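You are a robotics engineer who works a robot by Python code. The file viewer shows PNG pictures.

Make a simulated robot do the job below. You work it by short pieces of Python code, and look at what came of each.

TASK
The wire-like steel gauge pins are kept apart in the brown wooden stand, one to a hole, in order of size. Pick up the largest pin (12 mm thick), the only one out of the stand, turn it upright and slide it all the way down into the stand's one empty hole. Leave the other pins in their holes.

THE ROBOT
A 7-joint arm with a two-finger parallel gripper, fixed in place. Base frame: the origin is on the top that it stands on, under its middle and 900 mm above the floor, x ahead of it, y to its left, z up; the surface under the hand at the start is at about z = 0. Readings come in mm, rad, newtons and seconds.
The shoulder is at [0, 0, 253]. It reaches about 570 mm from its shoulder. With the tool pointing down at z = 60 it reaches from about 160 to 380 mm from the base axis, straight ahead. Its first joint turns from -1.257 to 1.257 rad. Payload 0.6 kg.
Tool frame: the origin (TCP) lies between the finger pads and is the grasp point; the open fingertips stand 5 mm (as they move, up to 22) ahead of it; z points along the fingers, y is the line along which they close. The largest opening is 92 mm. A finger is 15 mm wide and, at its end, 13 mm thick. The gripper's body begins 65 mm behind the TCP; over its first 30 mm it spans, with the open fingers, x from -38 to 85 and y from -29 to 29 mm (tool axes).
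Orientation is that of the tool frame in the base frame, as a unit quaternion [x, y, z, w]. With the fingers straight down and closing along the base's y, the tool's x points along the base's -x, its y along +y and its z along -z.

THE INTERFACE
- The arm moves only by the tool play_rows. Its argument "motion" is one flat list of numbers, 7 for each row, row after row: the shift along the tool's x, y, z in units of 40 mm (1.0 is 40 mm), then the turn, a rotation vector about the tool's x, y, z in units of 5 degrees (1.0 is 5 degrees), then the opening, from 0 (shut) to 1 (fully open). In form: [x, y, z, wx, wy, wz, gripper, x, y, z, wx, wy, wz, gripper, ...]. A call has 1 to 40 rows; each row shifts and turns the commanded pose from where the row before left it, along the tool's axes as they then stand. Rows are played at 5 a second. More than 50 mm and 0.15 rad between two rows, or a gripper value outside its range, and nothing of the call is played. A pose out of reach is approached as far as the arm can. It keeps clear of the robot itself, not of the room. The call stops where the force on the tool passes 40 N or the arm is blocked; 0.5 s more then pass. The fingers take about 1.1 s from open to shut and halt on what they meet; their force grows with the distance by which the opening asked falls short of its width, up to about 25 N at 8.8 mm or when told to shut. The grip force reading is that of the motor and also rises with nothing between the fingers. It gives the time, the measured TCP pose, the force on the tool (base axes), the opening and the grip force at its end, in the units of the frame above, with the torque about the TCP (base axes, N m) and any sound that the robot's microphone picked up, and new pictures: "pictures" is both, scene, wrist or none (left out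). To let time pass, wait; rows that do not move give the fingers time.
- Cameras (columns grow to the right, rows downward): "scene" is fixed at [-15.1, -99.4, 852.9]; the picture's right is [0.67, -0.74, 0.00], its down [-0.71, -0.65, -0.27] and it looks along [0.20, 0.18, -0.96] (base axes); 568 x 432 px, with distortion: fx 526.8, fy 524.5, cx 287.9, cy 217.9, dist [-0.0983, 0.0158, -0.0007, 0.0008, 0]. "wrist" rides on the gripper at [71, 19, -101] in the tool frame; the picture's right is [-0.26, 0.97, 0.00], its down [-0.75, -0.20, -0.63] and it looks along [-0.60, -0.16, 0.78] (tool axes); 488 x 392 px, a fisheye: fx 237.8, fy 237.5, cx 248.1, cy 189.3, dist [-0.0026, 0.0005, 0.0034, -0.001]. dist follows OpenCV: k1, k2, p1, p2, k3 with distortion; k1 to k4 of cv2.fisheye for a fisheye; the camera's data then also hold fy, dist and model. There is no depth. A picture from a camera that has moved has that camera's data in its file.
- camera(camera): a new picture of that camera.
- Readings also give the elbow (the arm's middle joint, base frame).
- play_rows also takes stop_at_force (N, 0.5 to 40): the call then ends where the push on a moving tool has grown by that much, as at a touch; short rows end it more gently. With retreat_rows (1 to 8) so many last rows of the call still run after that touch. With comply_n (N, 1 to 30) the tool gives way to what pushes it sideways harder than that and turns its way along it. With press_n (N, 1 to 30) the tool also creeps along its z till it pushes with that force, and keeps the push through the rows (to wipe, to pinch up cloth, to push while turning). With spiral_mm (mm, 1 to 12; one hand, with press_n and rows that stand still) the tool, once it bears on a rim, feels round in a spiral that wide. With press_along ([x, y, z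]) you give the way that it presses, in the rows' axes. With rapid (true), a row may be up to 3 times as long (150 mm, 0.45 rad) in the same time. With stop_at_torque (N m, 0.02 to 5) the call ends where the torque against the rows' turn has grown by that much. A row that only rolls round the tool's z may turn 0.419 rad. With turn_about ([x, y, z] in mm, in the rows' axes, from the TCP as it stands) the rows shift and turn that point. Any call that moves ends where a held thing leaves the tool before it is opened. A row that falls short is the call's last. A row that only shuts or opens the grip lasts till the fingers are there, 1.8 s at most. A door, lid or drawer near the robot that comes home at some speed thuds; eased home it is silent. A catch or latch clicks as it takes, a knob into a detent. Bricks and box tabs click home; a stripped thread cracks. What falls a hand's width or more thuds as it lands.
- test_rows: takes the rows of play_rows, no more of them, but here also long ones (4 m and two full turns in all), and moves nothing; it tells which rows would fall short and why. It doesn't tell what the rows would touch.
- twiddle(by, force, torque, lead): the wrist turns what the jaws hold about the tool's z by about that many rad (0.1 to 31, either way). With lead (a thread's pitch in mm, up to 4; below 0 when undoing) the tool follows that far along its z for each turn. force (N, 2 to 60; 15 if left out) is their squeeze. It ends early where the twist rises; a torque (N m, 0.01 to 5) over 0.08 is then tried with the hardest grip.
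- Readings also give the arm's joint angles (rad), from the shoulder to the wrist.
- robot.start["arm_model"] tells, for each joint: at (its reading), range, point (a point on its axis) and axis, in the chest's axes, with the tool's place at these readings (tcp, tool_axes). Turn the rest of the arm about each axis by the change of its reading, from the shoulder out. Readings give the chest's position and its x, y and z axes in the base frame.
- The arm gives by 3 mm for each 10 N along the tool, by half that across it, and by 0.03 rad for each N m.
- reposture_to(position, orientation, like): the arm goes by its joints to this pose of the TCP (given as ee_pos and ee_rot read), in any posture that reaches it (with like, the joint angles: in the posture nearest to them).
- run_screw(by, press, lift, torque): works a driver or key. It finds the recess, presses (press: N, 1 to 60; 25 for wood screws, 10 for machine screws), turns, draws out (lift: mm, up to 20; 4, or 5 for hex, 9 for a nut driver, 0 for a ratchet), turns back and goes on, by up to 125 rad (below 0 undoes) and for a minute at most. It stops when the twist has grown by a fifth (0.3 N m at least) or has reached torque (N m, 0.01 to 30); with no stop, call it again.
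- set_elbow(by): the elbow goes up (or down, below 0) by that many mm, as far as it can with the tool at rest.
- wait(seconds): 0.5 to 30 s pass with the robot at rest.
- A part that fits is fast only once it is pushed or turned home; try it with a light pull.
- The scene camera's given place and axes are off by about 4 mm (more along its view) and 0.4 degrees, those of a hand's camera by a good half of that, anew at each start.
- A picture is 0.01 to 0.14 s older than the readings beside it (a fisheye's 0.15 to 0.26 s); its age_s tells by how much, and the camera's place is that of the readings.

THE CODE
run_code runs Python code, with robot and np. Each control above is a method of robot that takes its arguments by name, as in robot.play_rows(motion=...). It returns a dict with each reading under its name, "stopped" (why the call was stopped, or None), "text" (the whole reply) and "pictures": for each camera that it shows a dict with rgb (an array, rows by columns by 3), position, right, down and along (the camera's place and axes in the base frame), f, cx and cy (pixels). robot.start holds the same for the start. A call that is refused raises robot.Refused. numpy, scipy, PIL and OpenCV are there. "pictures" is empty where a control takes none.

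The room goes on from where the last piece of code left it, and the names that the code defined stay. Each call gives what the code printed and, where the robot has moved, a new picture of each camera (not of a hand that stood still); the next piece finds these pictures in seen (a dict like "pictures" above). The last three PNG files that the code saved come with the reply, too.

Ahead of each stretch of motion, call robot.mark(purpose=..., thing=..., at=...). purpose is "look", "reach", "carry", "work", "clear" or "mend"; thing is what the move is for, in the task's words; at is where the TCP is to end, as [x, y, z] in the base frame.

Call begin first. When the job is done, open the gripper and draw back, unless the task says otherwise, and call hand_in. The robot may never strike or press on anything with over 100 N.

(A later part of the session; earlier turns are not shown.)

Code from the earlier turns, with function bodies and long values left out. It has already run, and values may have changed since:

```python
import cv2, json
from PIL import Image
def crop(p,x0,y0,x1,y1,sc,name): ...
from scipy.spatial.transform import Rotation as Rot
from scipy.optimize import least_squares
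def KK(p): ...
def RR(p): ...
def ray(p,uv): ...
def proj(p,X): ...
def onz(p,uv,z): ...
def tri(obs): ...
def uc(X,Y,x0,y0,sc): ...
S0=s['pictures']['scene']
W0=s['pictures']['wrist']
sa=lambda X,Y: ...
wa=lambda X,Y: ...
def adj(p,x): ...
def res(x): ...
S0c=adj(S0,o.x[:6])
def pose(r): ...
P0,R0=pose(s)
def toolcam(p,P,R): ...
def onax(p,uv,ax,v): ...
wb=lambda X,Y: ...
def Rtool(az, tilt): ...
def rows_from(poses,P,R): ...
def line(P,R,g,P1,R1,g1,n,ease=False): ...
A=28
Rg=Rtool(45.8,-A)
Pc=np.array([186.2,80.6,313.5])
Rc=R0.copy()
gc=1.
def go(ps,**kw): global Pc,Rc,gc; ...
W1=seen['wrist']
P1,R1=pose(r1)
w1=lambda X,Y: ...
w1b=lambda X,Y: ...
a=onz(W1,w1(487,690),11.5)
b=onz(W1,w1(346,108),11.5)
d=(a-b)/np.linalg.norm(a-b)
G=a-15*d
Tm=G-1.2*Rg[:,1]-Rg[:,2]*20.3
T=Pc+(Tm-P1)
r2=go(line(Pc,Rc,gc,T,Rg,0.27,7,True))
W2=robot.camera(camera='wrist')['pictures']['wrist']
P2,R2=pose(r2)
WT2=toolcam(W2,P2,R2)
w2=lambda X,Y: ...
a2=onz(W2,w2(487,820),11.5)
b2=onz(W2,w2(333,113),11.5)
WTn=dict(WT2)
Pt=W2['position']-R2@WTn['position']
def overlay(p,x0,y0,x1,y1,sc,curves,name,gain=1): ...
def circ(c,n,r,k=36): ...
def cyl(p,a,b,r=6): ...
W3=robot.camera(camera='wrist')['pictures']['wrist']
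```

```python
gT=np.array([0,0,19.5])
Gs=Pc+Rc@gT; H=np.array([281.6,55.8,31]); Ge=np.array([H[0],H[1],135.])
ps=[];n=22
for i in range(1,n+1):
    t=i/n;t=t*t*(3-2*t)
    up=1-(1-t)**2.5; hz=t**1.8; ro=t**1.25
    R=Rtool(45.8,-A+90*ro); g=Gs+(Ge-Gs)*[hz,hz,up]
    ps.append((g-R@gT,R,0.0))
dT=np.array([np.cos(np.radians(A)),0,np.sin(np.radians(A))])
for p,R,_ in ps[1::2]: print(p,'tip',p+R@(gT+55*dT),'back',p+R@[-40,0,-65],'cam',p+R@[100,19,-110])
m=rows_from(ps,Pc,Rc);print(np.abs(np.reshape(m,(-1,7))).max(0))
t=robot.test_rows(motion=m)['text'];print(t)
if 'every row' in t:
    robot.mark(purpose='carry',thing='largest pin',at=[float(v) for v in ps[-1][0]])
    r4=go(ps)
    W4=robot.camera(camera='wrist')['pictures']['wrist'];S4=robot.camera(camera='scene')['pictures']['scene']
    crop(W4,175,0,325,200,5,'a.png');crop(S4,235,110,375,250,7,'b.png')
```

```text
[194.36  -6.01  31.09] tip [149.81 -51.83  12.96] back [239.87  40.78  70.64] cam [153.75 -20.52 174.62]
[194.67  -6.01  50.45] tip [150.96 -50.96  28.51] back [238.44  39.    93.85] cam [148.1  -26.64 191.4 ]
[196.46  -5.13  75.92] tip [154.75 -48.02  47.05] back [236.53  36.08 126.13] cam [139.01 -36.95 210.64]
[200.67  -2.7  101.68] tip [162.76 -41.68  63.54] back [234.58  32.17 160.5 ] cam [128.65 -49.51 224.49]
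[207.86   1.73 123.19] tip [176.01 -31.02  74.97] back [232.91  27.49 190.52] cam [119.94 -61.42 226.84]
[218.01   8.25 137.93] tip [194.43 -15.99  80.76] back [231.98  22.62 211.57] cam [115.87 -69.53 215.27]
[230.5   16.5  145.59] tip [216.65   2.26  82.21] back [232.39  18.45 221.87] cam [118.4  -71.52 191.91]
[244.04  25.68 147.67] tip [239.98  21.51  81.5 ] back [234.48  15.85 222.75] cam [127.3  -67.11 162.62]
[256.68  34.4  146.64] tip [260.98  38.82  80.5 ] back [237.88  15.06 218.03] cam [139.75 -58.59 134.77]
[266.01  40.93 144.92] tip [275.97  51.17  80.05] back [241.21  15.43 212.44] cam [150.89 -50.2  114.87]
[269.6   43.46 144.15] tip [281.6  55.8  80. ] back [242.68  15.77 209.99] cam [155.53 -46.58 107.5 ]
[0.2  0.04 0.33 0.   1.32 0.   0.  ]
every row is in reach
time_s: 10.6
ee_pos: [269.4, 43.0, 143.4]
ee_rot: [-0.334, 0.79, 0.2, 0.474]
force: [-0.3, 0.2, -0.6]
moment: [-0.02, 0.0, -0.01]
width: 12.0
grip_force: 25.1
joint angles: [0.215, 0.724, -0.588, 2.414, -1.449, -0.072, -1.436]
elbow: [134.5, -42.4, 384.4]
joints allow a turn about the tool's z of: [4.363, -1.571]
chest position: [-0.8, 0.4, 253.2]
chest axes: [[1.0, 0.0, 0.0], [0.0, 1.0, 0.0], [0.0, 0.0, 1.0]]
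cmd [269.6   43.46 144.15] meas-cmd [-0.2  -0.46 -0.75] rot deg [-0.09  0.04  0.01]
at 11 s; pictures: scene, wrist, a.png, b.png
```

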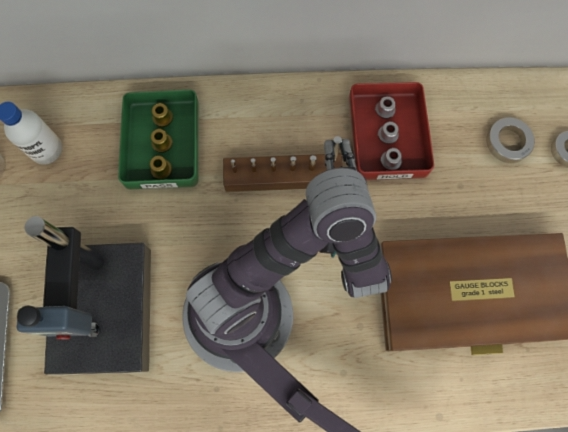

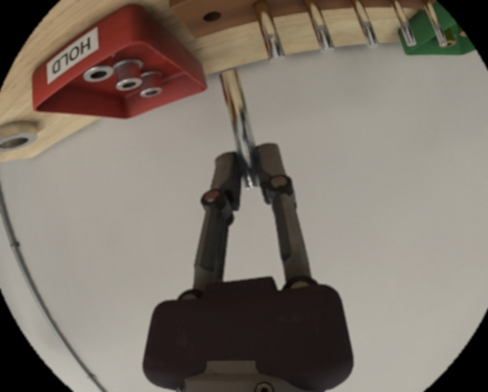

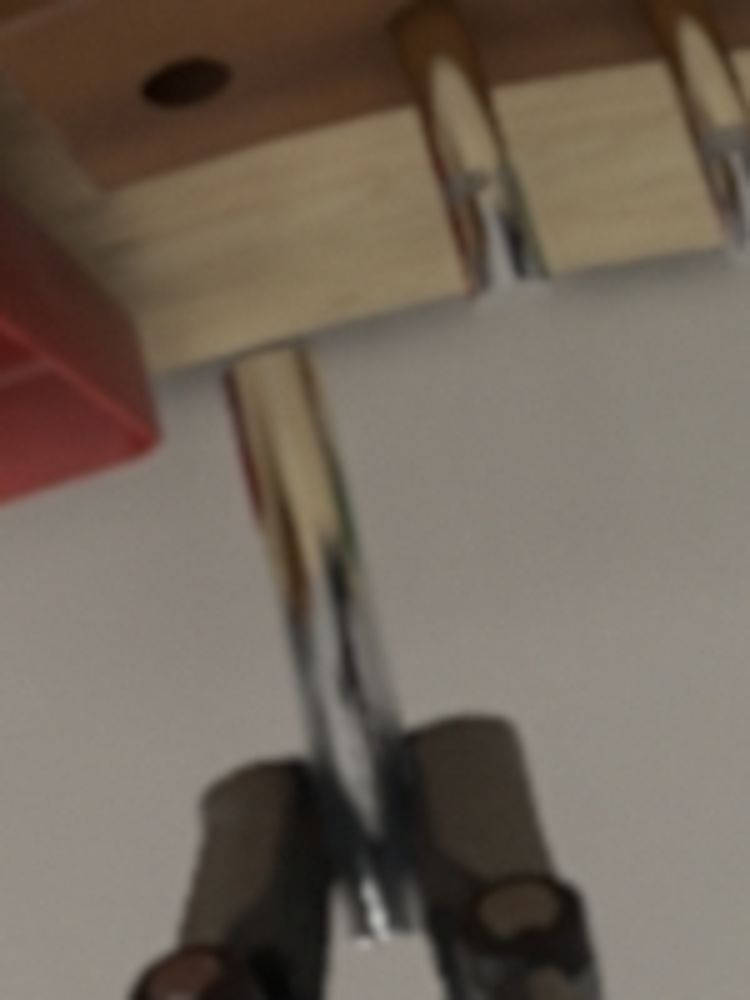

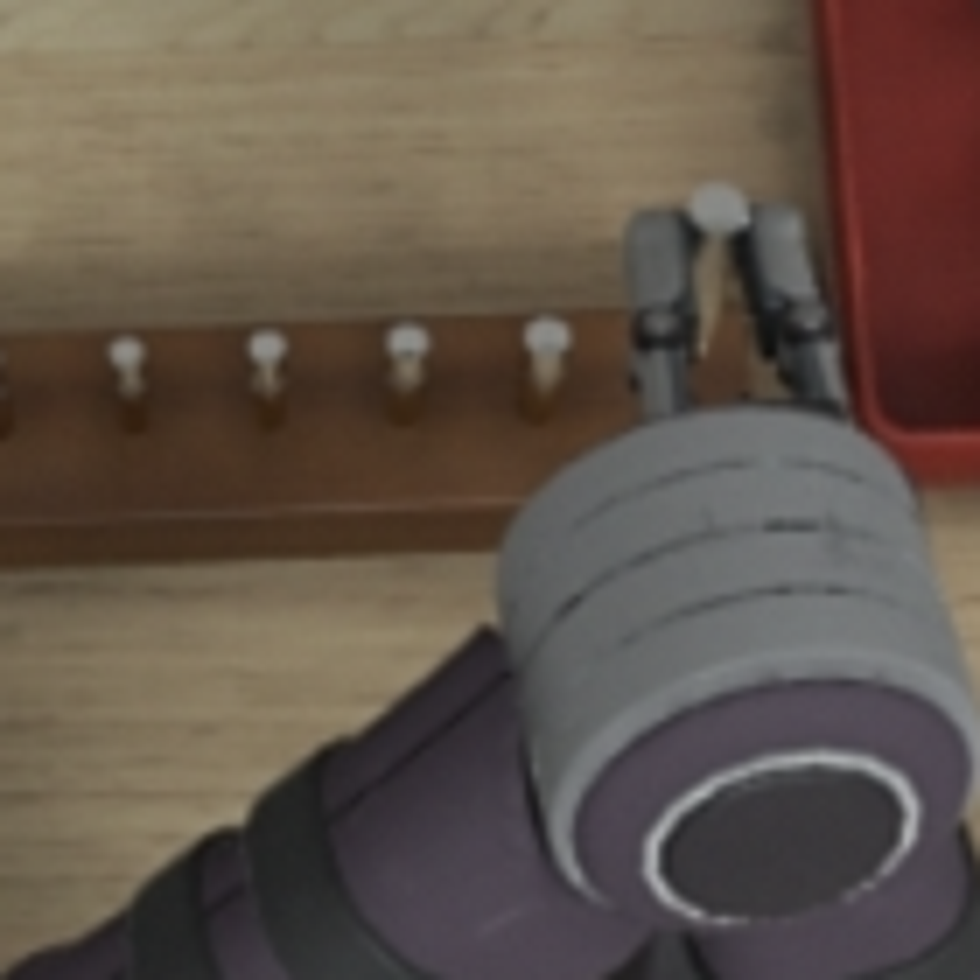

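```python
def avgpic(c,n=6):
    L=[robot.camera(camera=c)['pictures'][c] for _ in range(n)]
    q=dict(L[0]);q['rgb']=np.mean([l['rgb'].astype(float) for l in L],0).round().astype(np.uint8);return q
W4=avgpic('wrist');S4=avgpic('scene');P4,R4=pose(r4)
print(W4['position'],toolcam(W4,P4,R4)['position'])
overlay(W4,160,0,300,100,8,[],'a.png',1.6)
overlay(W4,295,0,465,70,7,[],'b.png',1.4)
overlay(W2,325,230,488,392,6,[],'c.png',1.4)
print([onz(W4,uc(187,82,175,0,5),z) for z in(29,30,31,32,33)])
```

```text
[169.5 -32.3 128.8] [  71.08   19.16 -102.2 ]
[array([289.87,  60.94,  29.  ]), array([288.67,  60.  ,  30.  ]), array([287.46,  59.07,  31.  ]), array([286.26,  58.13,  32.  ]), array([285.05,  57.2 ,  33.  ])]
at 11 s; pictures: a.png, b.png, c.png
```

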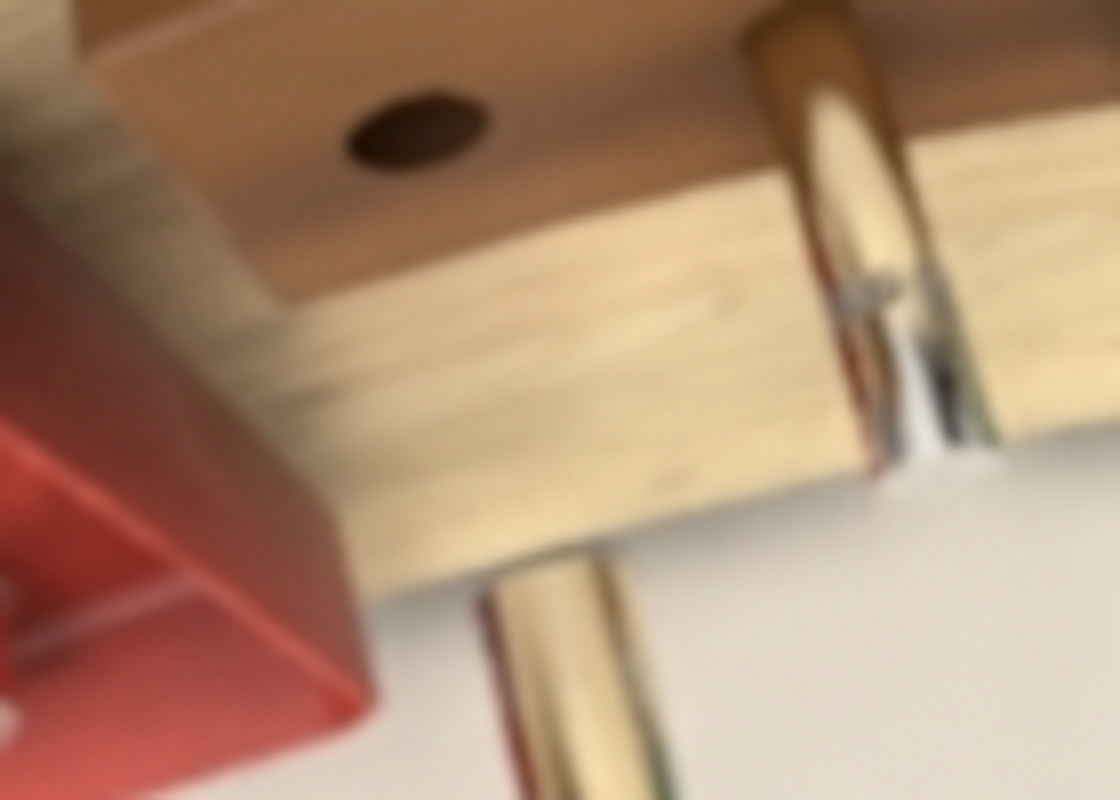

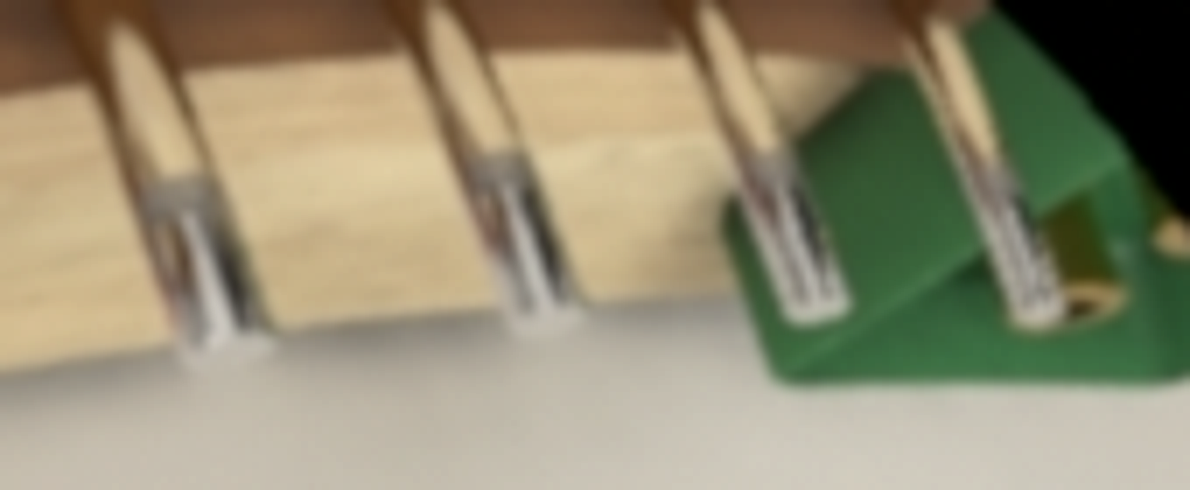

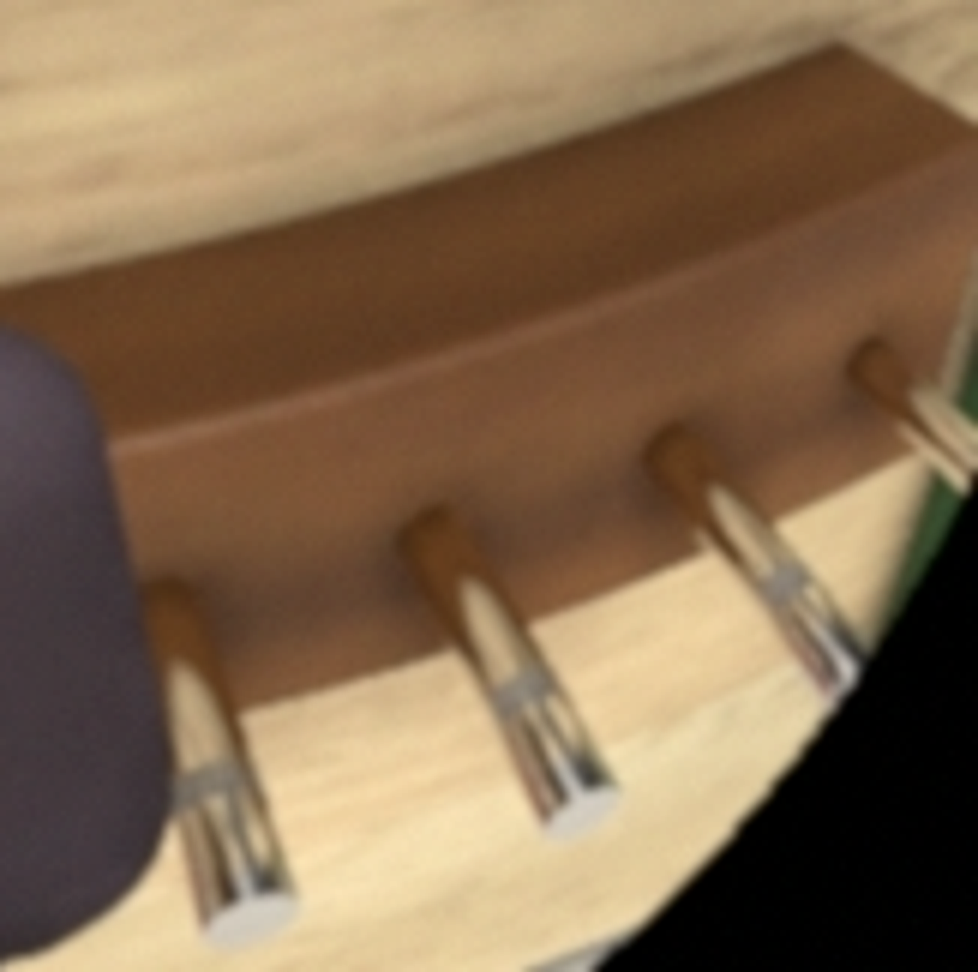

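```python
w4a=lambda X,Y:uc(X,Y,160,0,8);w4b=lambda X,Y:uc(X,Y,295,0,7);w2c=lambda X,Y:uc(X,Y,325,230,6);s4=lambda X,Y:uc(X,Y,235,110,7)
def blob(p,uv,rad,sign):
    g=p['rgb'].astype(float); g=g[...,2] if sign>0 else g[...,0]
    u=np.array(uv,float);yy,xx=np.mgrid[:g.shape[0],:g.shape[1]]
    for _ in range(5):
        rr=np.hypot(xx-u[0],yy-u[1]);bg=np.median(g[(rr>rad)&(rr<rad+2)]);w=sign*(g-bg)*(rr<=rad);w=np.clip(w-0.4*w.max(),0,0.3*w.max())
        u=np.array([(w*xx).sum(),(w*yy).sum()])/w.sum()
    return u
obs={
'hole':{'S':blob(S0,sa(671,260),5,-1),0:blob(W0,wa(565,667),5,-1),4:w4a(417,131)},
't5':{'S':s4(547,335),0:wa(630,638),4:w4a(943,468)},
't4':{'S':s4(408,341),0:wa(697,538),4:w4b(227,351),2:w2c(250,920)},
't3':{'S':s4(267,347),0:wa(769,434),1:w1b(673,418),4:w4b(545,321),2:w2c(583,812)},
't2':{'S':s4(127,352),0:wa(842,325),1:w1b(827,366),4:w4b(819,312)},
't1':{0:wa(920,217),1:w1b(958,316),4:w4b(1038,311)},
'knot':{'S':sa(302,1012),0:wa(196,88),1:blob(W1,(320.3,67.5),4,-1),2:blob(W2,(347,50),5,-1)},
'spot':{'S':sa(845,858),0:wa(112,514),1:blob(W1,(185.5,136.7),9,-1),2:blob(W2,(163,141),13,-1)},
'cn':{'S':sa(756,354),0:wa(465,675),1:w1b(50,300),4:w4a(82,66)},
'cf':{'S':sa(744,166),0:wa(603,752),4:w4a(286,312)},
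'b1':{1:w1b(845,60),2:w2c(840,40),0:wa(822,85)},
'b0':{1:w1b(75,233),'S':sa(746,397)},
}
for k in('hole','knot','spot'):print(k,obs[k])
sig={'cn':1.,'cf':1.,'b1':.8,'b0':.8,'spot':.6,'hole':.25}
zk={'knot':0,'spot':0,'b1':0,'b0':0}
views={0:(W0,P0,R0),1:(W1,P1,R1),2:(W2,P2,R2),4:(W4,P4,R4)}
# things fixed in the tool: (pixel, point, sigma)
toolobs=[(wb(194,163),[7.5,-46,4],1.5),(wb(231,216),[-7.5,-46,4],1.5),(wb(702,50),[7.5,46,4],1.5)]
def solve(extra=None):
    vk=list(views);nk=list(obs)
    cT=np.mean([toolcam(*views[v])['position'] for v in vk],0);RT=Rot.from_matrix([RR(toolcam(*views[v])) for v in vk]).mean().as_matrix()
    def unpack(x):
        C={'S':adj(S0,x[:6])};TP={}
        CT=dict(W0);CT['position']=cT;CT['right'],CT['down'],CT['along']=RT.T;CT=adj(CT,x[6:12])
        for i,v in enumerate(vk):
            W,P,R=views[v];e=x[12+6*i:18+6*i]
            Rn=Rot.from_matrix([R,RR(W)@RT.T]).mean().as_matrix();Pn=(P+W['position']-Rn@cT)/2+e[:3]
            Rn=Rot.from_rotvec(np.radians(e[3:])).as_matrix()@Rn;TP[v]=(Pn,Rn)
            q=dict(W);q['position']=Pn+Rn@CT['position'];q['right'],q['down'],q['along']=(Rn@RR(CT)).T;C[v]=q
        j=12+6*len(vk)
        return C,CT,TP,dict(zip(nk,x[j:j+3*len(nk)].reshape(-1,3))),x[j+3*len(nk):].reshape(2,3)
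    def res(x,verbose=False):
        C,CT,TP,X,(pa,pb)=unpack(x)
        r=[x[:3]/4,x[3:6]/.4,x[6:9]/2.2,x[9:12]/.25]
        for i in range(len(vk)): r+=[x[12+6*i:15+6*i]/.6,x[15+6*i:18+6*i]/.12]
        for k in nk:
            for v,uv in obs[k].items():
                e=proj(C[v],X[k])[0]-uv;r.append(e/sig.get(k,.4))
                if verbose and np.abs(e).max()>.6:print(' res',k,v,e)
            if k in zk:r.append([(X[k][2]-zk[k])/.2])
        row=np.array([X[k][:2] for k in('t1','t2','t3','t4','t5','hole')]);r.append((row[2:]-2*row[1:-1]+row[:-2]).ravel()/.8)
        r.append((X['cn']-X['b0'])[:2]/.8)
        # held pin: lay on the table in view 2; near rim points in the picture; top in the scene picture
        P,R=TP[2];r.append([((P+R@pa)[2]-6)/.3,((P+R@pb)[2]-6)/.3,pa[1]/.3,pb[1]/.8,(np.linalg.norm(pa-pb)-70)/1.])
        up=R.T@[0,0,1.]
        e=np.r_[proj(CT,pa+5.5*up)[0]-w2(472,830),proj(CT,pb+5.5*up)[0]-w4a(549,562)]
        P,R=TP[4];e=np.r_[e,proj(C['S'],P+R@pa)[0]-s4(719,208)]
        if verbose:print('pin res',e)
        r.append(e/[.7,.7,.5,.7,.3,.3])
        if extra:r.append(extra(C,CT,TP,X,pa,pb))
        return np.concatenate(r)
    x0=np.r_[np.zeros(12+6*len(vk)),np.concatenate([tri([(S0c if v=='S' else views[v][0],uv) for v,uv in obs[k].items()])[0] for k in nk]),gT-15*dT,gT+55*dT]
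    o=least_squares(res,x0);res(o.x,True);print('cost',o.cost,'scene',o.x[:6],'mount',o.x[6:12]);print(o.x[12:12+6*len(vk)].reshape(-1,6))
    cov=np.linalg.inv(o.jac.T@o.jac)
    def f(x):
        C,CT,TP,X,(pa,pb)=unpack(x);P,R=TP[vk[-1]];return X['hole']-(P+R@pb)
    J=np.array([(f(o.x+1e-4*e)-f(o.x))/1e-4 for e in np.eye(len(o.x))]).T
    print('hole-tip',f(o.x),'+-',np.sqrt(np.diag(J@cov@J.T)))
    return unpack(o.x)
C,CT,TP,X,(pa,pb)=solve()
for k in X:print(k,X[k])
P,R=TP[4];print('pin tool',pa,pb,np.linalg.norm(pa-pb),'base',P+R@pa,P+R@pb)
overlay(C[4],160,0,300,200,5,[(cyl(C[4],P+R@pa,P+R@pb),(255,0,0)),(circ(X['hole'],[0,0,1],6.25),(0,255,0)),(cyl(C[4],X['t5'],np.r_[X['t5'][:2],X['hole'][2]],5),(0,0,255))],'a.png',1.5)
```

```text
hole {'S': array([330.38, 166.77]), 0: array([248.89, 130.76]), 4: (211.6875, 15.9375)}
knot {'S': (277.7142857142857, 274.1428571428571), 0: (187.25, 34.25), 1: array([320.92,  66.75]), 2: array([347.5 ,  49.41])}
spot {'S': (355.2857142857143, 252.14285714285714), 0: (173.25, 105.25), 1: array([185.3 , 136.94]), 2: array([163.27, 140.02])}
 res spot 1 [ 0.12 -1.21]
 res spot 2 [-0.07  0.61]
 res cn 0 [-0.11  0.67]
 res cn 1 [-1.24  0.1 ]
 res cn 4 [ 0.99 -0.69]
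pin res [ 0.39 -0.27 -0.28  0.24 -0.1  -0.11]
cost 26.659357377331983 scene [ 2.03 -2.84  3.94 -0.56 -0.58  0.02] mount [ 1.05 -1.19  0.7  -0.11 -0.06  0.01]
[[-0.17 -0.38 -0.4  -0.09  0.02  0.1 ]
 [ 0.11  0.52  1.48  0.13  0.02 -0.22]
 [ 0.32 -0.43 -1.18 -0.06  0.02  0.08]
 [-0.31  0.35 -0.13  0.05  0.01 -0.02]]
hole-tip [  2.88  -0.63 -45.03] +- [0.7  0.56 0.71]
hole [282.12  54.68  34.18]
t5 [259.43  77.64  76.7 ]
t4 [236.96 100.15  76.84]
t3 [214.1  122.75  76.98]
t2 [191.29 145.51  76.97]
t1 [168.82 168.83  76.44]
knot [92.15  0.33 -0.  ]
spot [207.35 -69.35  -0.01]
cn [278.93  24.71  32.65]
cf [312.49  57.92  34.26]
b1 [137.86 164.9   -0.01]
b0 [278.95  24.85  -0.  ]
pin tool [-12.52  -0.2   10.85] [49.39  1.33 44.2 ] 70.33840961465151 base [280.14  54.03 149.53] [279.24  55.31  79.21]
at 11 s; pictures: a.png
```

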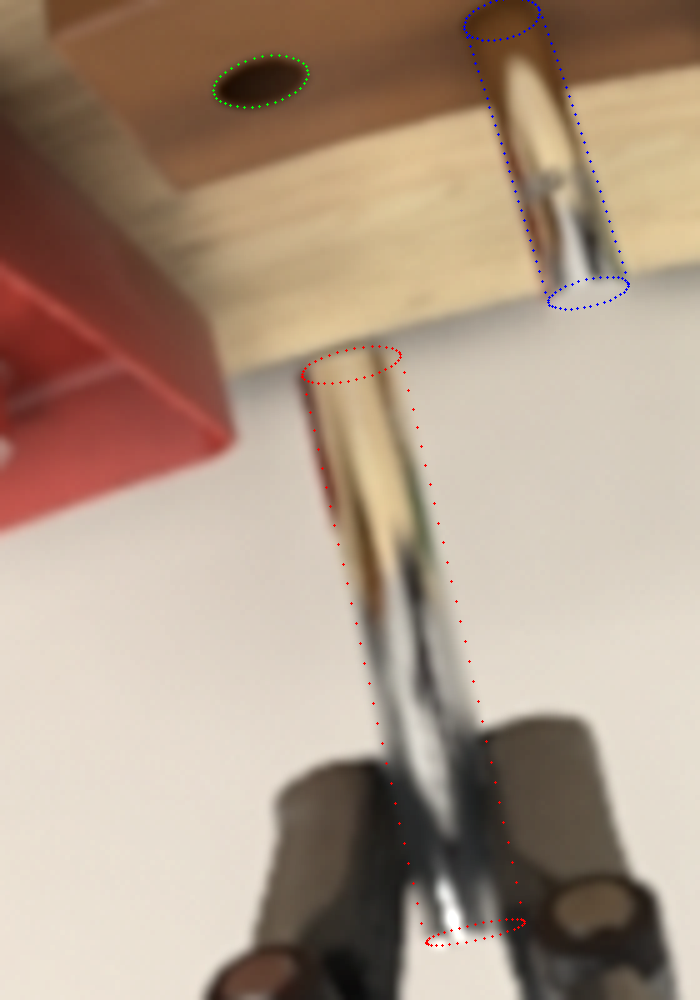

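```python
def rect(p,o,u,v,ur,vr,sc):
    U,V=np.meshgrid(np.arange(ur[0],ur[1],1/sc),np.arange(vr[0],vr[1],1/sc))
    X3=np.array(o)+U[...,None]*np.array(u)+V[...,None]*np.array(v)
    q=proj(p,X3.reshape(-1,3)).reshape(U.shape+(2,)).astype(np.float32)
    return cv2.remap(p['rgb'],q[...,0],q[...,1],cv2.INTER_CUBIC)
def pinrect(Ws,name):
    ims=[]
    for W,gain in Ws:
        q=dict(CT);q['rgb']=W['rgb']
        im=np.clip(rect(q,gT,[0,1,0],dT,(-14,14),(-20,68),12)*gain,0,255).astype(np.uint8)
        for y in(-6.06,0,6.06): im[::12,int(round((y+14)*12))]=(255,0,0);im[1::12,int(round((y+14)*12))]=(255,0,0)
        ims.append(im)
    Image.fromarray(np.hstack(ims)).save(name)
pinrect([(W2,1.2),(W3,1.2),(W4,1.5)],'a.png')
```

```text
at 11 s; pictures: a.png
```

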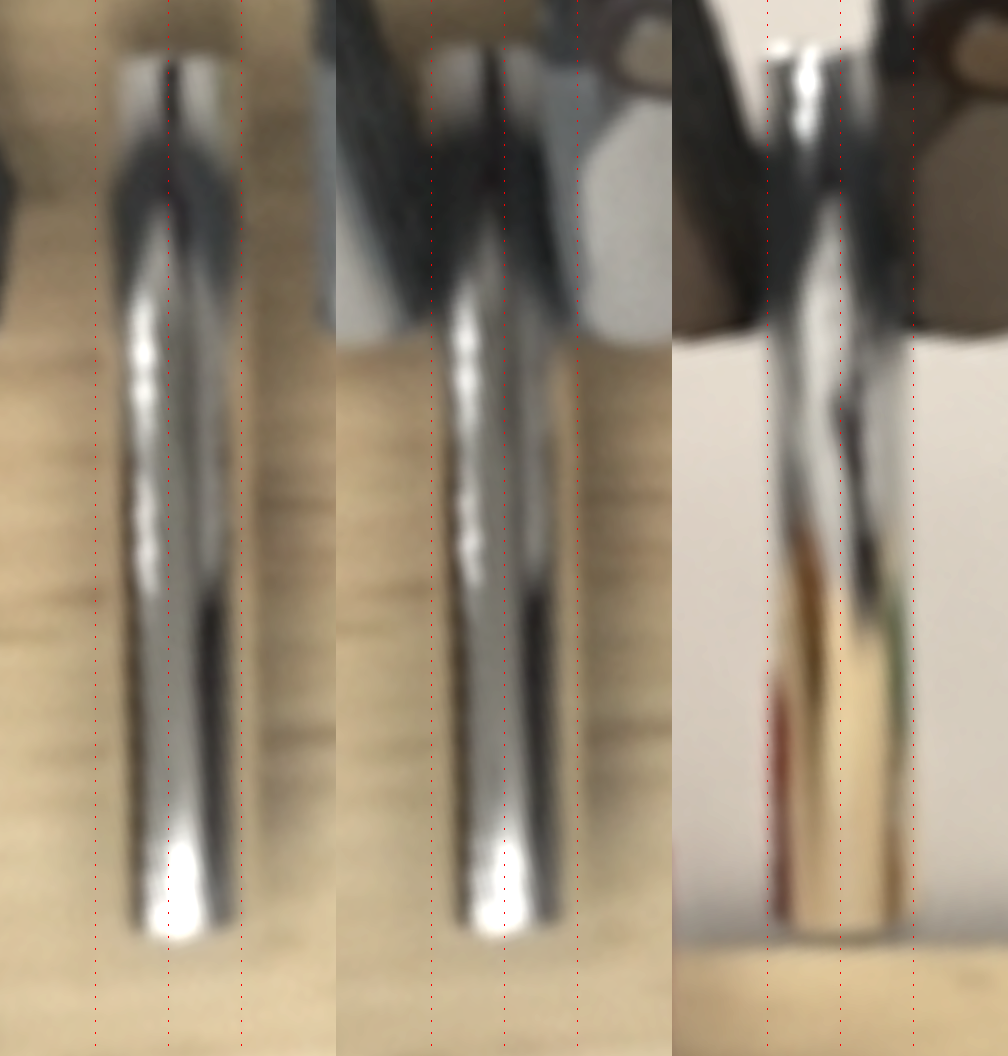

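```python
import inspect
def tocam(p):
    v=CT['position']-p;v=v-dT*(v@dT);return v/np.linalg.norm(v)
up=TP[2][1].T@[0,0,1.]
ey=np.array([0,1.,0])
uvA=proj(CT,gT-0.4*ey-16*dT)[0]+proj(CT,pa+5.5*up)[0]-proj(CT,pa+5.7*tocam(pa))[0]
uvB=proj(CT,gT+0.4*ey+57.9*dT)[0]+proj(CT,pb+5.5*up)[0]-proj(CT,pb+5.7*tocam(pb))[0]
_w2,_w4a=w2,w4a
w2=lambda X,Y: uvA if (X,Y)==(472,830) else _w2(X,Y)
w4a=lambda X,Y: uvB if (X,Y)==(549,562) else _w4a(X,Y)
C,CT,TP,X,(pa,pb)=solve()
P,R=TP[4];ax=R@(pb-pa);ax/=np.linalg.norm(ax);w=np.cross(ax,[0,0,-1.]);print(pa,pb,np.degrees(w))
Rn=Rot.from_rotvec(0.7*w).as_matrix()@Rc
delta=X['hole']+[0,0,5]-(P+R@pb)
T=Pc+Rc@pb+delta-Rn@pb;print(T,T-Pc)
ps=line(Pc,Rc,0.,T,Rn,0.,6,True)
t=robot.test_rows(motion=rows_from(ps+line(T,Rn,0.,T-[0,0,36],Rn,0.,4),Pc,Rc))['text'];print(t)
if 'every row' in t:
    robot.mark(purpose='carry',thing='largest pin',at=[float(v) for v in T])
    r5=go(ps);P5,R5=pose(r5)
    W5=avgpic('wrist');S5=avgpic('scene');print(W5['position'])
    overlay(W5,160,20,320,130,7,[],'a.png',1.6)
    overlay(W5,295,0,488,130,6,[],'b.png',1.4)
    overlay(S5,220,130,360,210,8,[],'c.png',1.3)
```

```text
res spot 1 [ 0.11 -1.21]
 res spot 2 [-0.05  0.61]
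 res cn 0 [-0.1   0.68]
 res cn 1 [-1.22  0.09]
 res cn 4 [ 0.98 -0.68]
pin res [ 0.05 -0.09 -0.13  0.09 -0.13 -0.09]
cost 24.840520197592944 scene [ 1.86 -2.72  3.87 -0.56 -0.58 -0.01] mount [ 1.07 -1.11  0.66 -0.12 -0.07  0.05]
[[-0.17 -0.4  -0.4  -0.09  0.02  0.11]
 [ 0.07  0.54  1.5   0.13  0.02 -0.22]
 [ 0.29 -0.42 -1.15 -0.06  0.02  0.09]
 [-0.24  0.34 -0.1   0.04  0.01 -0.02]]
hole-tip [  2.21  -0.12 -44.84] +- [0.7  0.56 0.71]
[-12.21  -0.1   11.09] [49.53  0.59 44.3 ] [-0.55 -0.26 -0.  ]
[271.6   43.77 104.36] [  2.     0.31 -39.8 ]
every row is in reach
time_s: 12.1
ee_pos: [272.2, 44.6, 103.9]
ee_rot: [-0.335, 0.79, 0.199, 0.473]
force: [0.6, -0.8, -0.9]
moment: [0.03, 0.02, 0.03]
width: 12.0
grip_force: 24.9
joint angles: [0.407, 0.913, -0.321, 2.334, -1.337, -0.164, -1.571]
elbow: [145.0, -68.6, 351.8]
joints allow a turn about the tool's z of: [4.538, -1.396]
chest position: [-0.8, 0.4, 253.2]
chest axes: [[1.0, 0.0, 0.0], [0.0, 1.0, 0.0], [0.0, 0.0, 1.0]]
cmd [271.6   43.77 104.36] meas-cmd [ 0.6   0.83 -0.46] rot deg [0.11 0.25 0.07]
[173.1 -31.1  88.1]
at 12 s; pictures: scene, wrist, a.png, b.png, c.png
```

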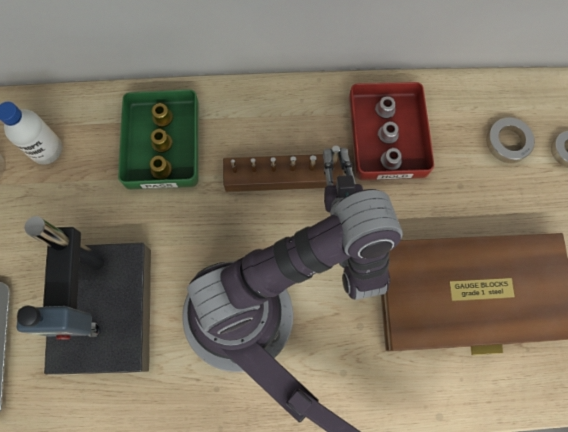

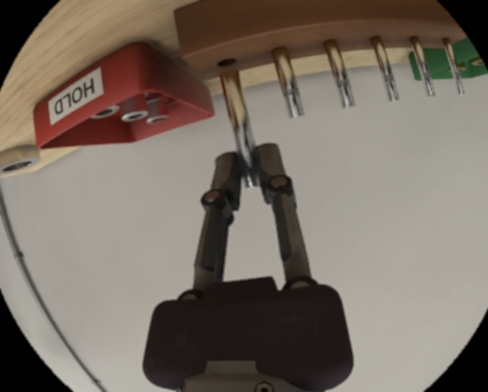

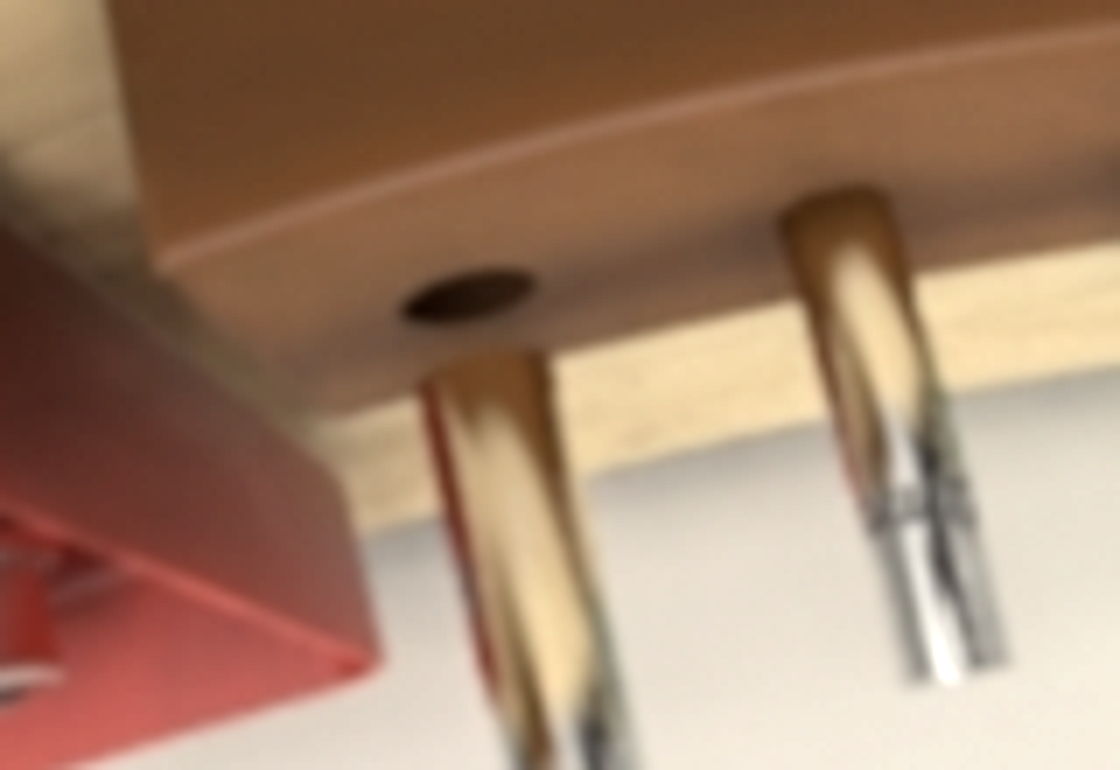

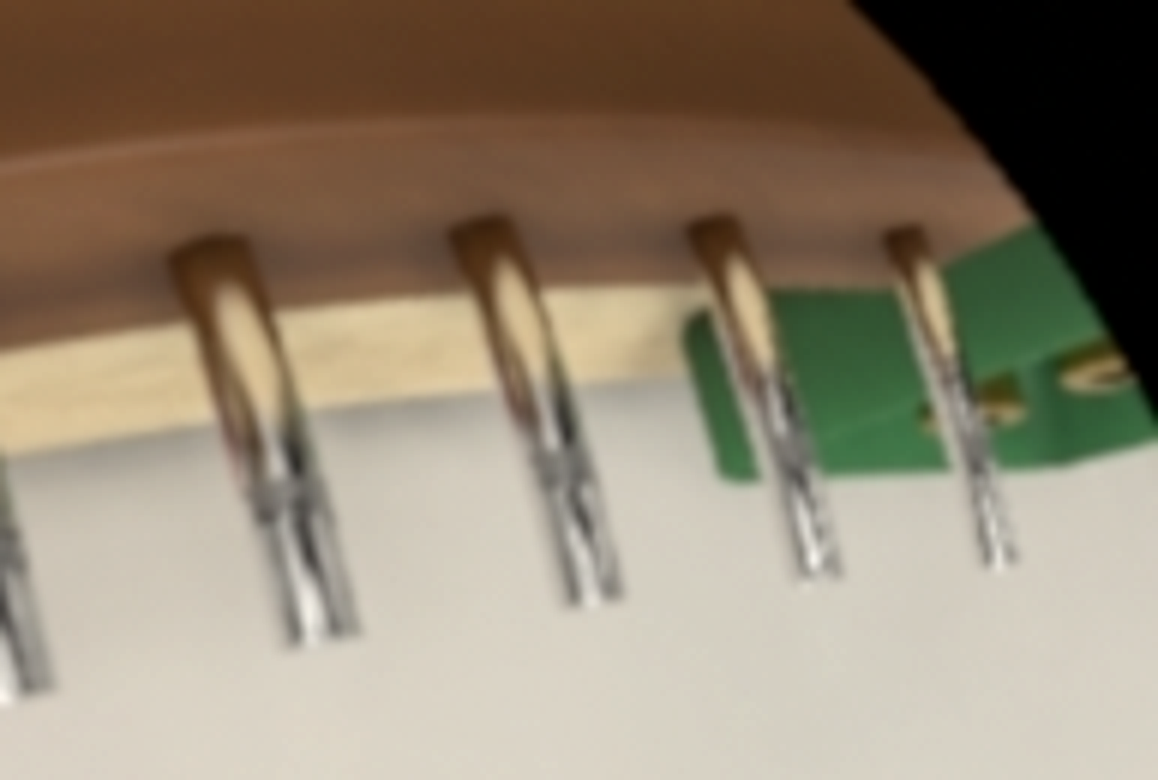

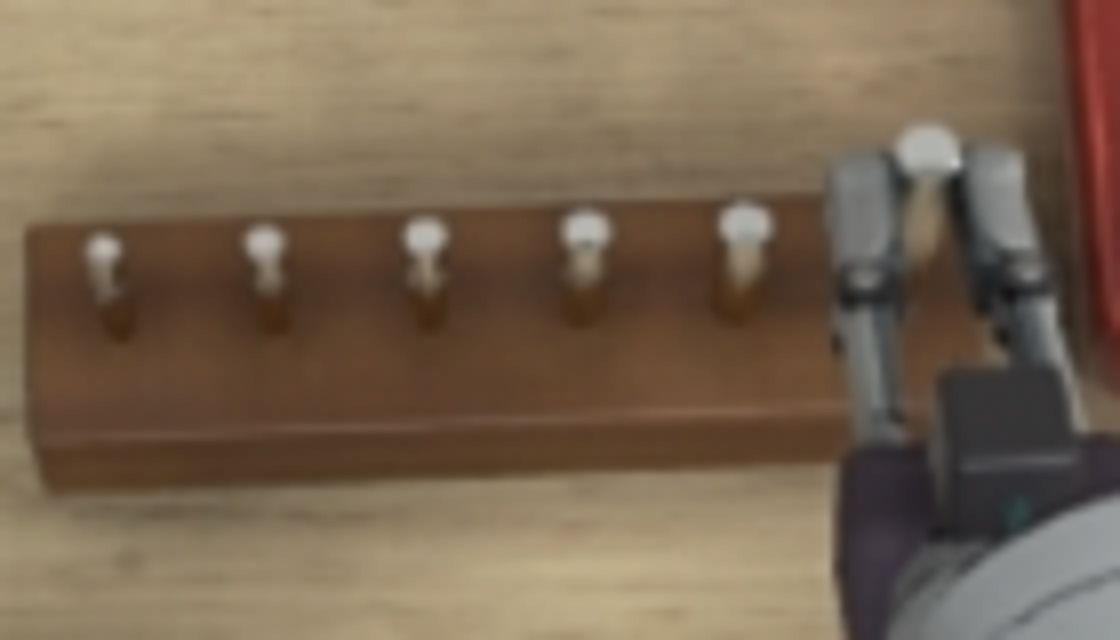

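```python
w5a=lambda X,Y:uc(X,Y,160,20,7);w5b=lambda X,Y:uc(X,Y,295,0,6);s5=lambda X,Y:uc(X,Y,220,130,8)
views[5]=(W5,P5,R5)
for k,uv in {'hole':w5a(469,296),'t5':w5a(957,678),'t4':w5b(322,644),'t3':w5b(594,605),'t2':w5b(820,578),'t1':w5b(998,567),'cn':w5a(160,268),'cf':w5a(310,424)}.items(): obs[k][5]=uv
for k,q in {'t1':(103,248),'t2':(265,242),'t3':(425,236),'t4':(586,230),'t5':(745,223)}.items():
    print(k,obs[k].get('S'),s5(*q),blob(S5,s5(*q),4,1));obs[k]['S']=s5(*q)
print(s5(928,149),blob(S5,s5(928,149),5,1))
def extra(C,CT,TP,X,pa,pb):
    P,R=TP[5];return (proj(C['S'],P+R@pa)[0]-s5(928,149))/.2
C,CT,TP,X,(pa,pb)=solve(extra);print(extra(C,CT,TP,X,pa,pb)*.2)
for k in X:print(k,X[k])
P,R=TP[5];print('pin tool',pa,pb,np.linalg.norm(pa-pb),'base',P+R@pa,P+R@pb)
tip=P+R@pb
overlay(C[5],200,40,300,125,11,[(cyl(C[5],P+R@pa,tip),(255,0,0)),(circ(X['hole'],[0,0,1],6.25),(0,255,0)),(circ(np.r_[tip[:2],X['hole'][2]],[0,0,1],6),(255,255,0)),(cyl(C[5],X['t5'],np.r_[X['t5'][:2],X['hole'][2]],5),(0,0,255))],'a.png',1.6)
v=X['hole']-C[5]['position'];v[2]=0;v/=np.linalg.norm(v);lat=np.cross(v,[0,0,1.])
im=np.clip(rect(C[5],X['hole'],lat,[0,0,-1],(-42,16),(-50,8),16)*1.6,0,255).astype(np.uint8)
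for y in(-6,0,6): im[::6,int(round((y+42)*16))]=(0,255,0)
Image.fromarray(im).save('b.png');print(lat,v)
```

```text
t1 None (232.4375, 160.5625) [232.48 160.78]
t2 (252.71428571428572, 159.85714285714286) (252.6875, 159.8125) [252.53 160.08]
t3 (272.7142857142857, 159.14285714285714) (272.6875, 159.0625) [272.66 159.3 ]
t4 (292.85714285714283, 158.28571428571428) (292.8125, 158.3125) [292.88 158.41]
t5 (312.7142857142857, 157.42857142857144) (312.6875, 157.4375) [312.65 157.87]
(335.5625, 148.1875) [335.72 148.2 ]
 res spot 1 [ 0.15 -1.21]
 res spot 2 [-0.12  0.63]
 res cn 0 [-0.3   0.69]
 res cn 1 [-1.4   0.13]
 res cn 4 [ 1.06 -0.35]
 res cf 4 [-1.28 -0.23]
 res cf 5 [ 1.52 -0.05]
 res b1 0 [-0.65  0.06]
 res b0 S [-0.6  -0.03]
pin res [ 0.14 -0.11 -0.12  0.04 -0.19  0.18]
cost 34.226549783319065 scene [ 1.22 -3.35  3.88 -0.5  -0.64  0.02] mount [ 0.36 -1.03  0.62 -0.14  0.01 -0.  ]
[[-0.2  -0.21 -0.41 -0.07  0.02  0.13]
 [ 0.05  0.55  1.51  0.14  0.01 -0.22]
 [ 0.19 -0.42 -1.2  -0.07  0.03  0.09]
 [-0.13  0.45 -0.95  0.03  0.07 -0.02]
 [ 0.07 -0.29  1.02  0.01 -0.04 -0.02]]
hole-tip [-0.79 -0.19 -7.07] +- [0.59 0.5  0.52]
[ 0.06 -0.14]
hole [282.52  55.28  33.38]
t5 [259.88  78.09  76.17]
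t4 [237.24 100.71  76.29]
t3 [214.36 123.38  76.42]
t2 [191.48 146.12  76.36]
t1 [169.03 169.08  76.32]
knot [92.3   0.69 -0.01]
spot [207.39 -68.89  -0.01]
cn [278.97  24.92  32.6 ]
cf [314.07  58.01  32.65]
b1 [137.98 165.05  -0.02]
b0 [278.96  25.12  -0.  ]
pin tool [-12.42  -0.09  10.91] [49.17  0.53 44.09] 69.96073624717877 base [283.51  55.02 110.41] [283.31  55.47  40.45]
[ 0.62 -0.78  0.  ] [0.78 0.62 0.  ]
at 12 s; pictures: a.png, b.png
```

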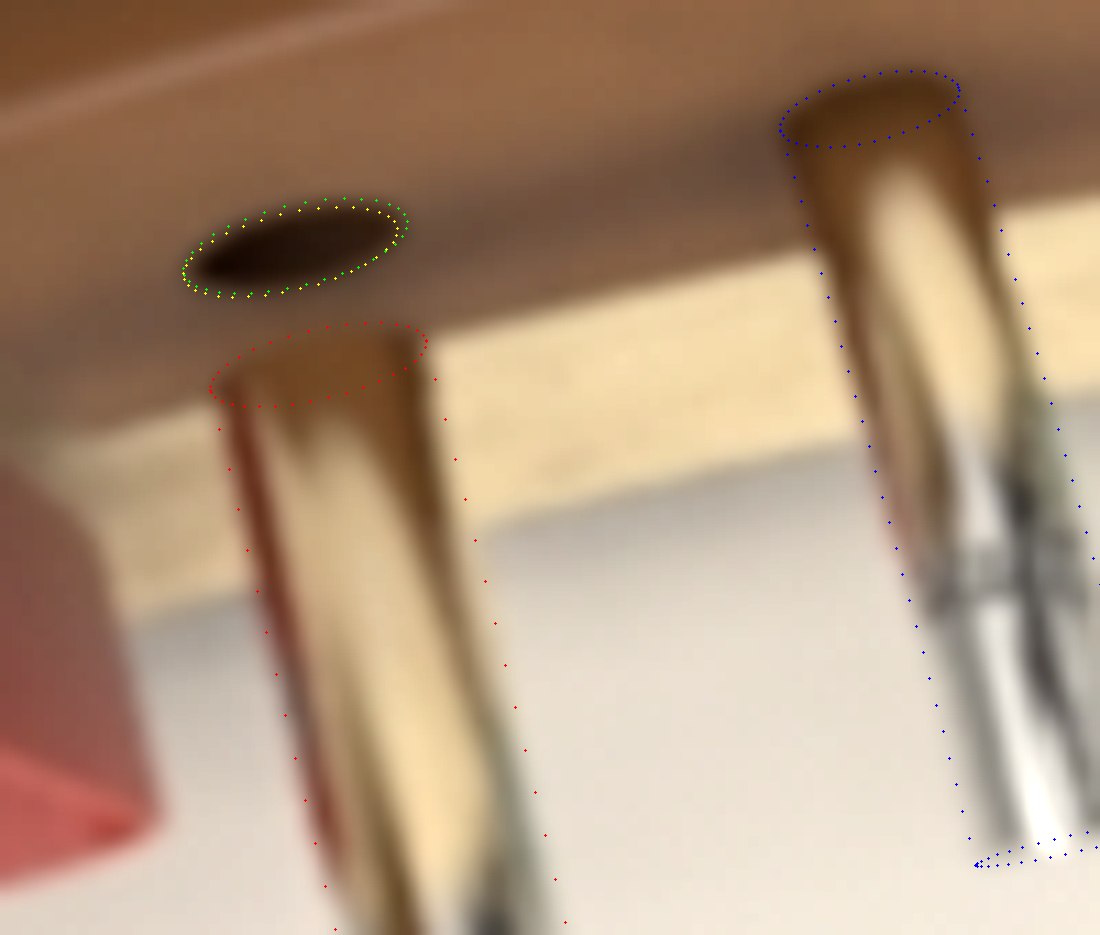

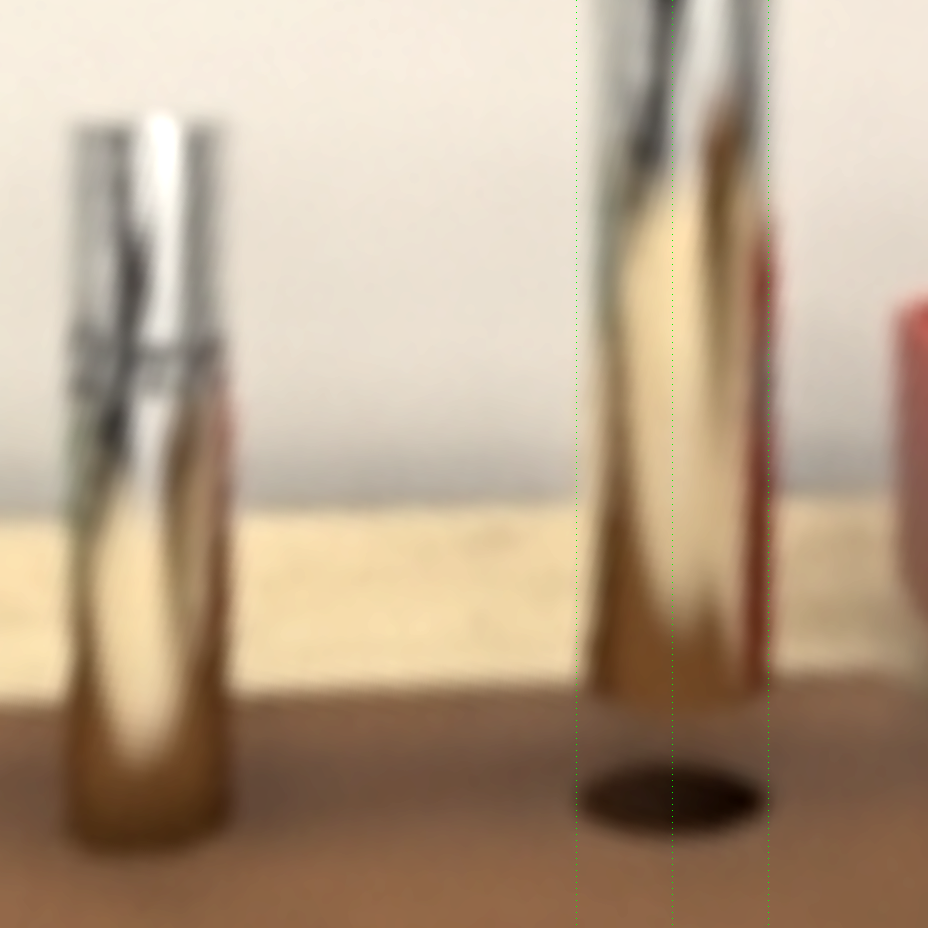

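```python
Pb=Pc+[-0.75,-0.05,0];Ph=Pb.copy()
ps=[(Pb-[0,0,z],Rc,0.) for z in(2,4,5,6,7,8,9,10,11,12.5)]
robot.mark(purpose='carry',thing='largest pin',at=[float(v) for v in Pb-[0,0,34]])
r6=go(ps,stop_at_force=3.5);P6,R6=pose(r6)
W6=avgpic('wrist',4);print(W6['position'])
overlay(W6,180,30,320,200,6,[],'a.png',1.6)
```

```text
time_s: 13.8
ee_pos: [271.1, 42.9, 99.5]
ee_rot: [-0.335, 0.789, 0.2, 0.474]
force: [0.2, 0.3, -0.1]
moment: [-0.01, -0.02, 0.0]
width: 12.0
grip_force: 25.0
joint angles: [0.52, 0.925, -0.187, 2.334, -1.241, -0.155, -1.611]
elbow: [140.3, -85.2, 350.7]
joints allow a turn about the tool's z of: [4.538, -1.396]
chest position: [-0.8, 0.4, 253.2]
chest axes: [[1.0, 0.0, 0.0], [0.0, 1.0, 0.0], [0.0, 0.0, 1.0]]
stopped in row 6: the force on the tool changed by as much as was asked; the commanded pose now lies on the row's line, as far along as the tool got
cmd [270.85  43.72  91.86] meas-cmd [ 0.25 -0.82  7.64] rot deg [0.27 0.14 0.14]
[171.9 -31.8  83. ]
at 14 s; pictures: scene, wrist, a.png
```

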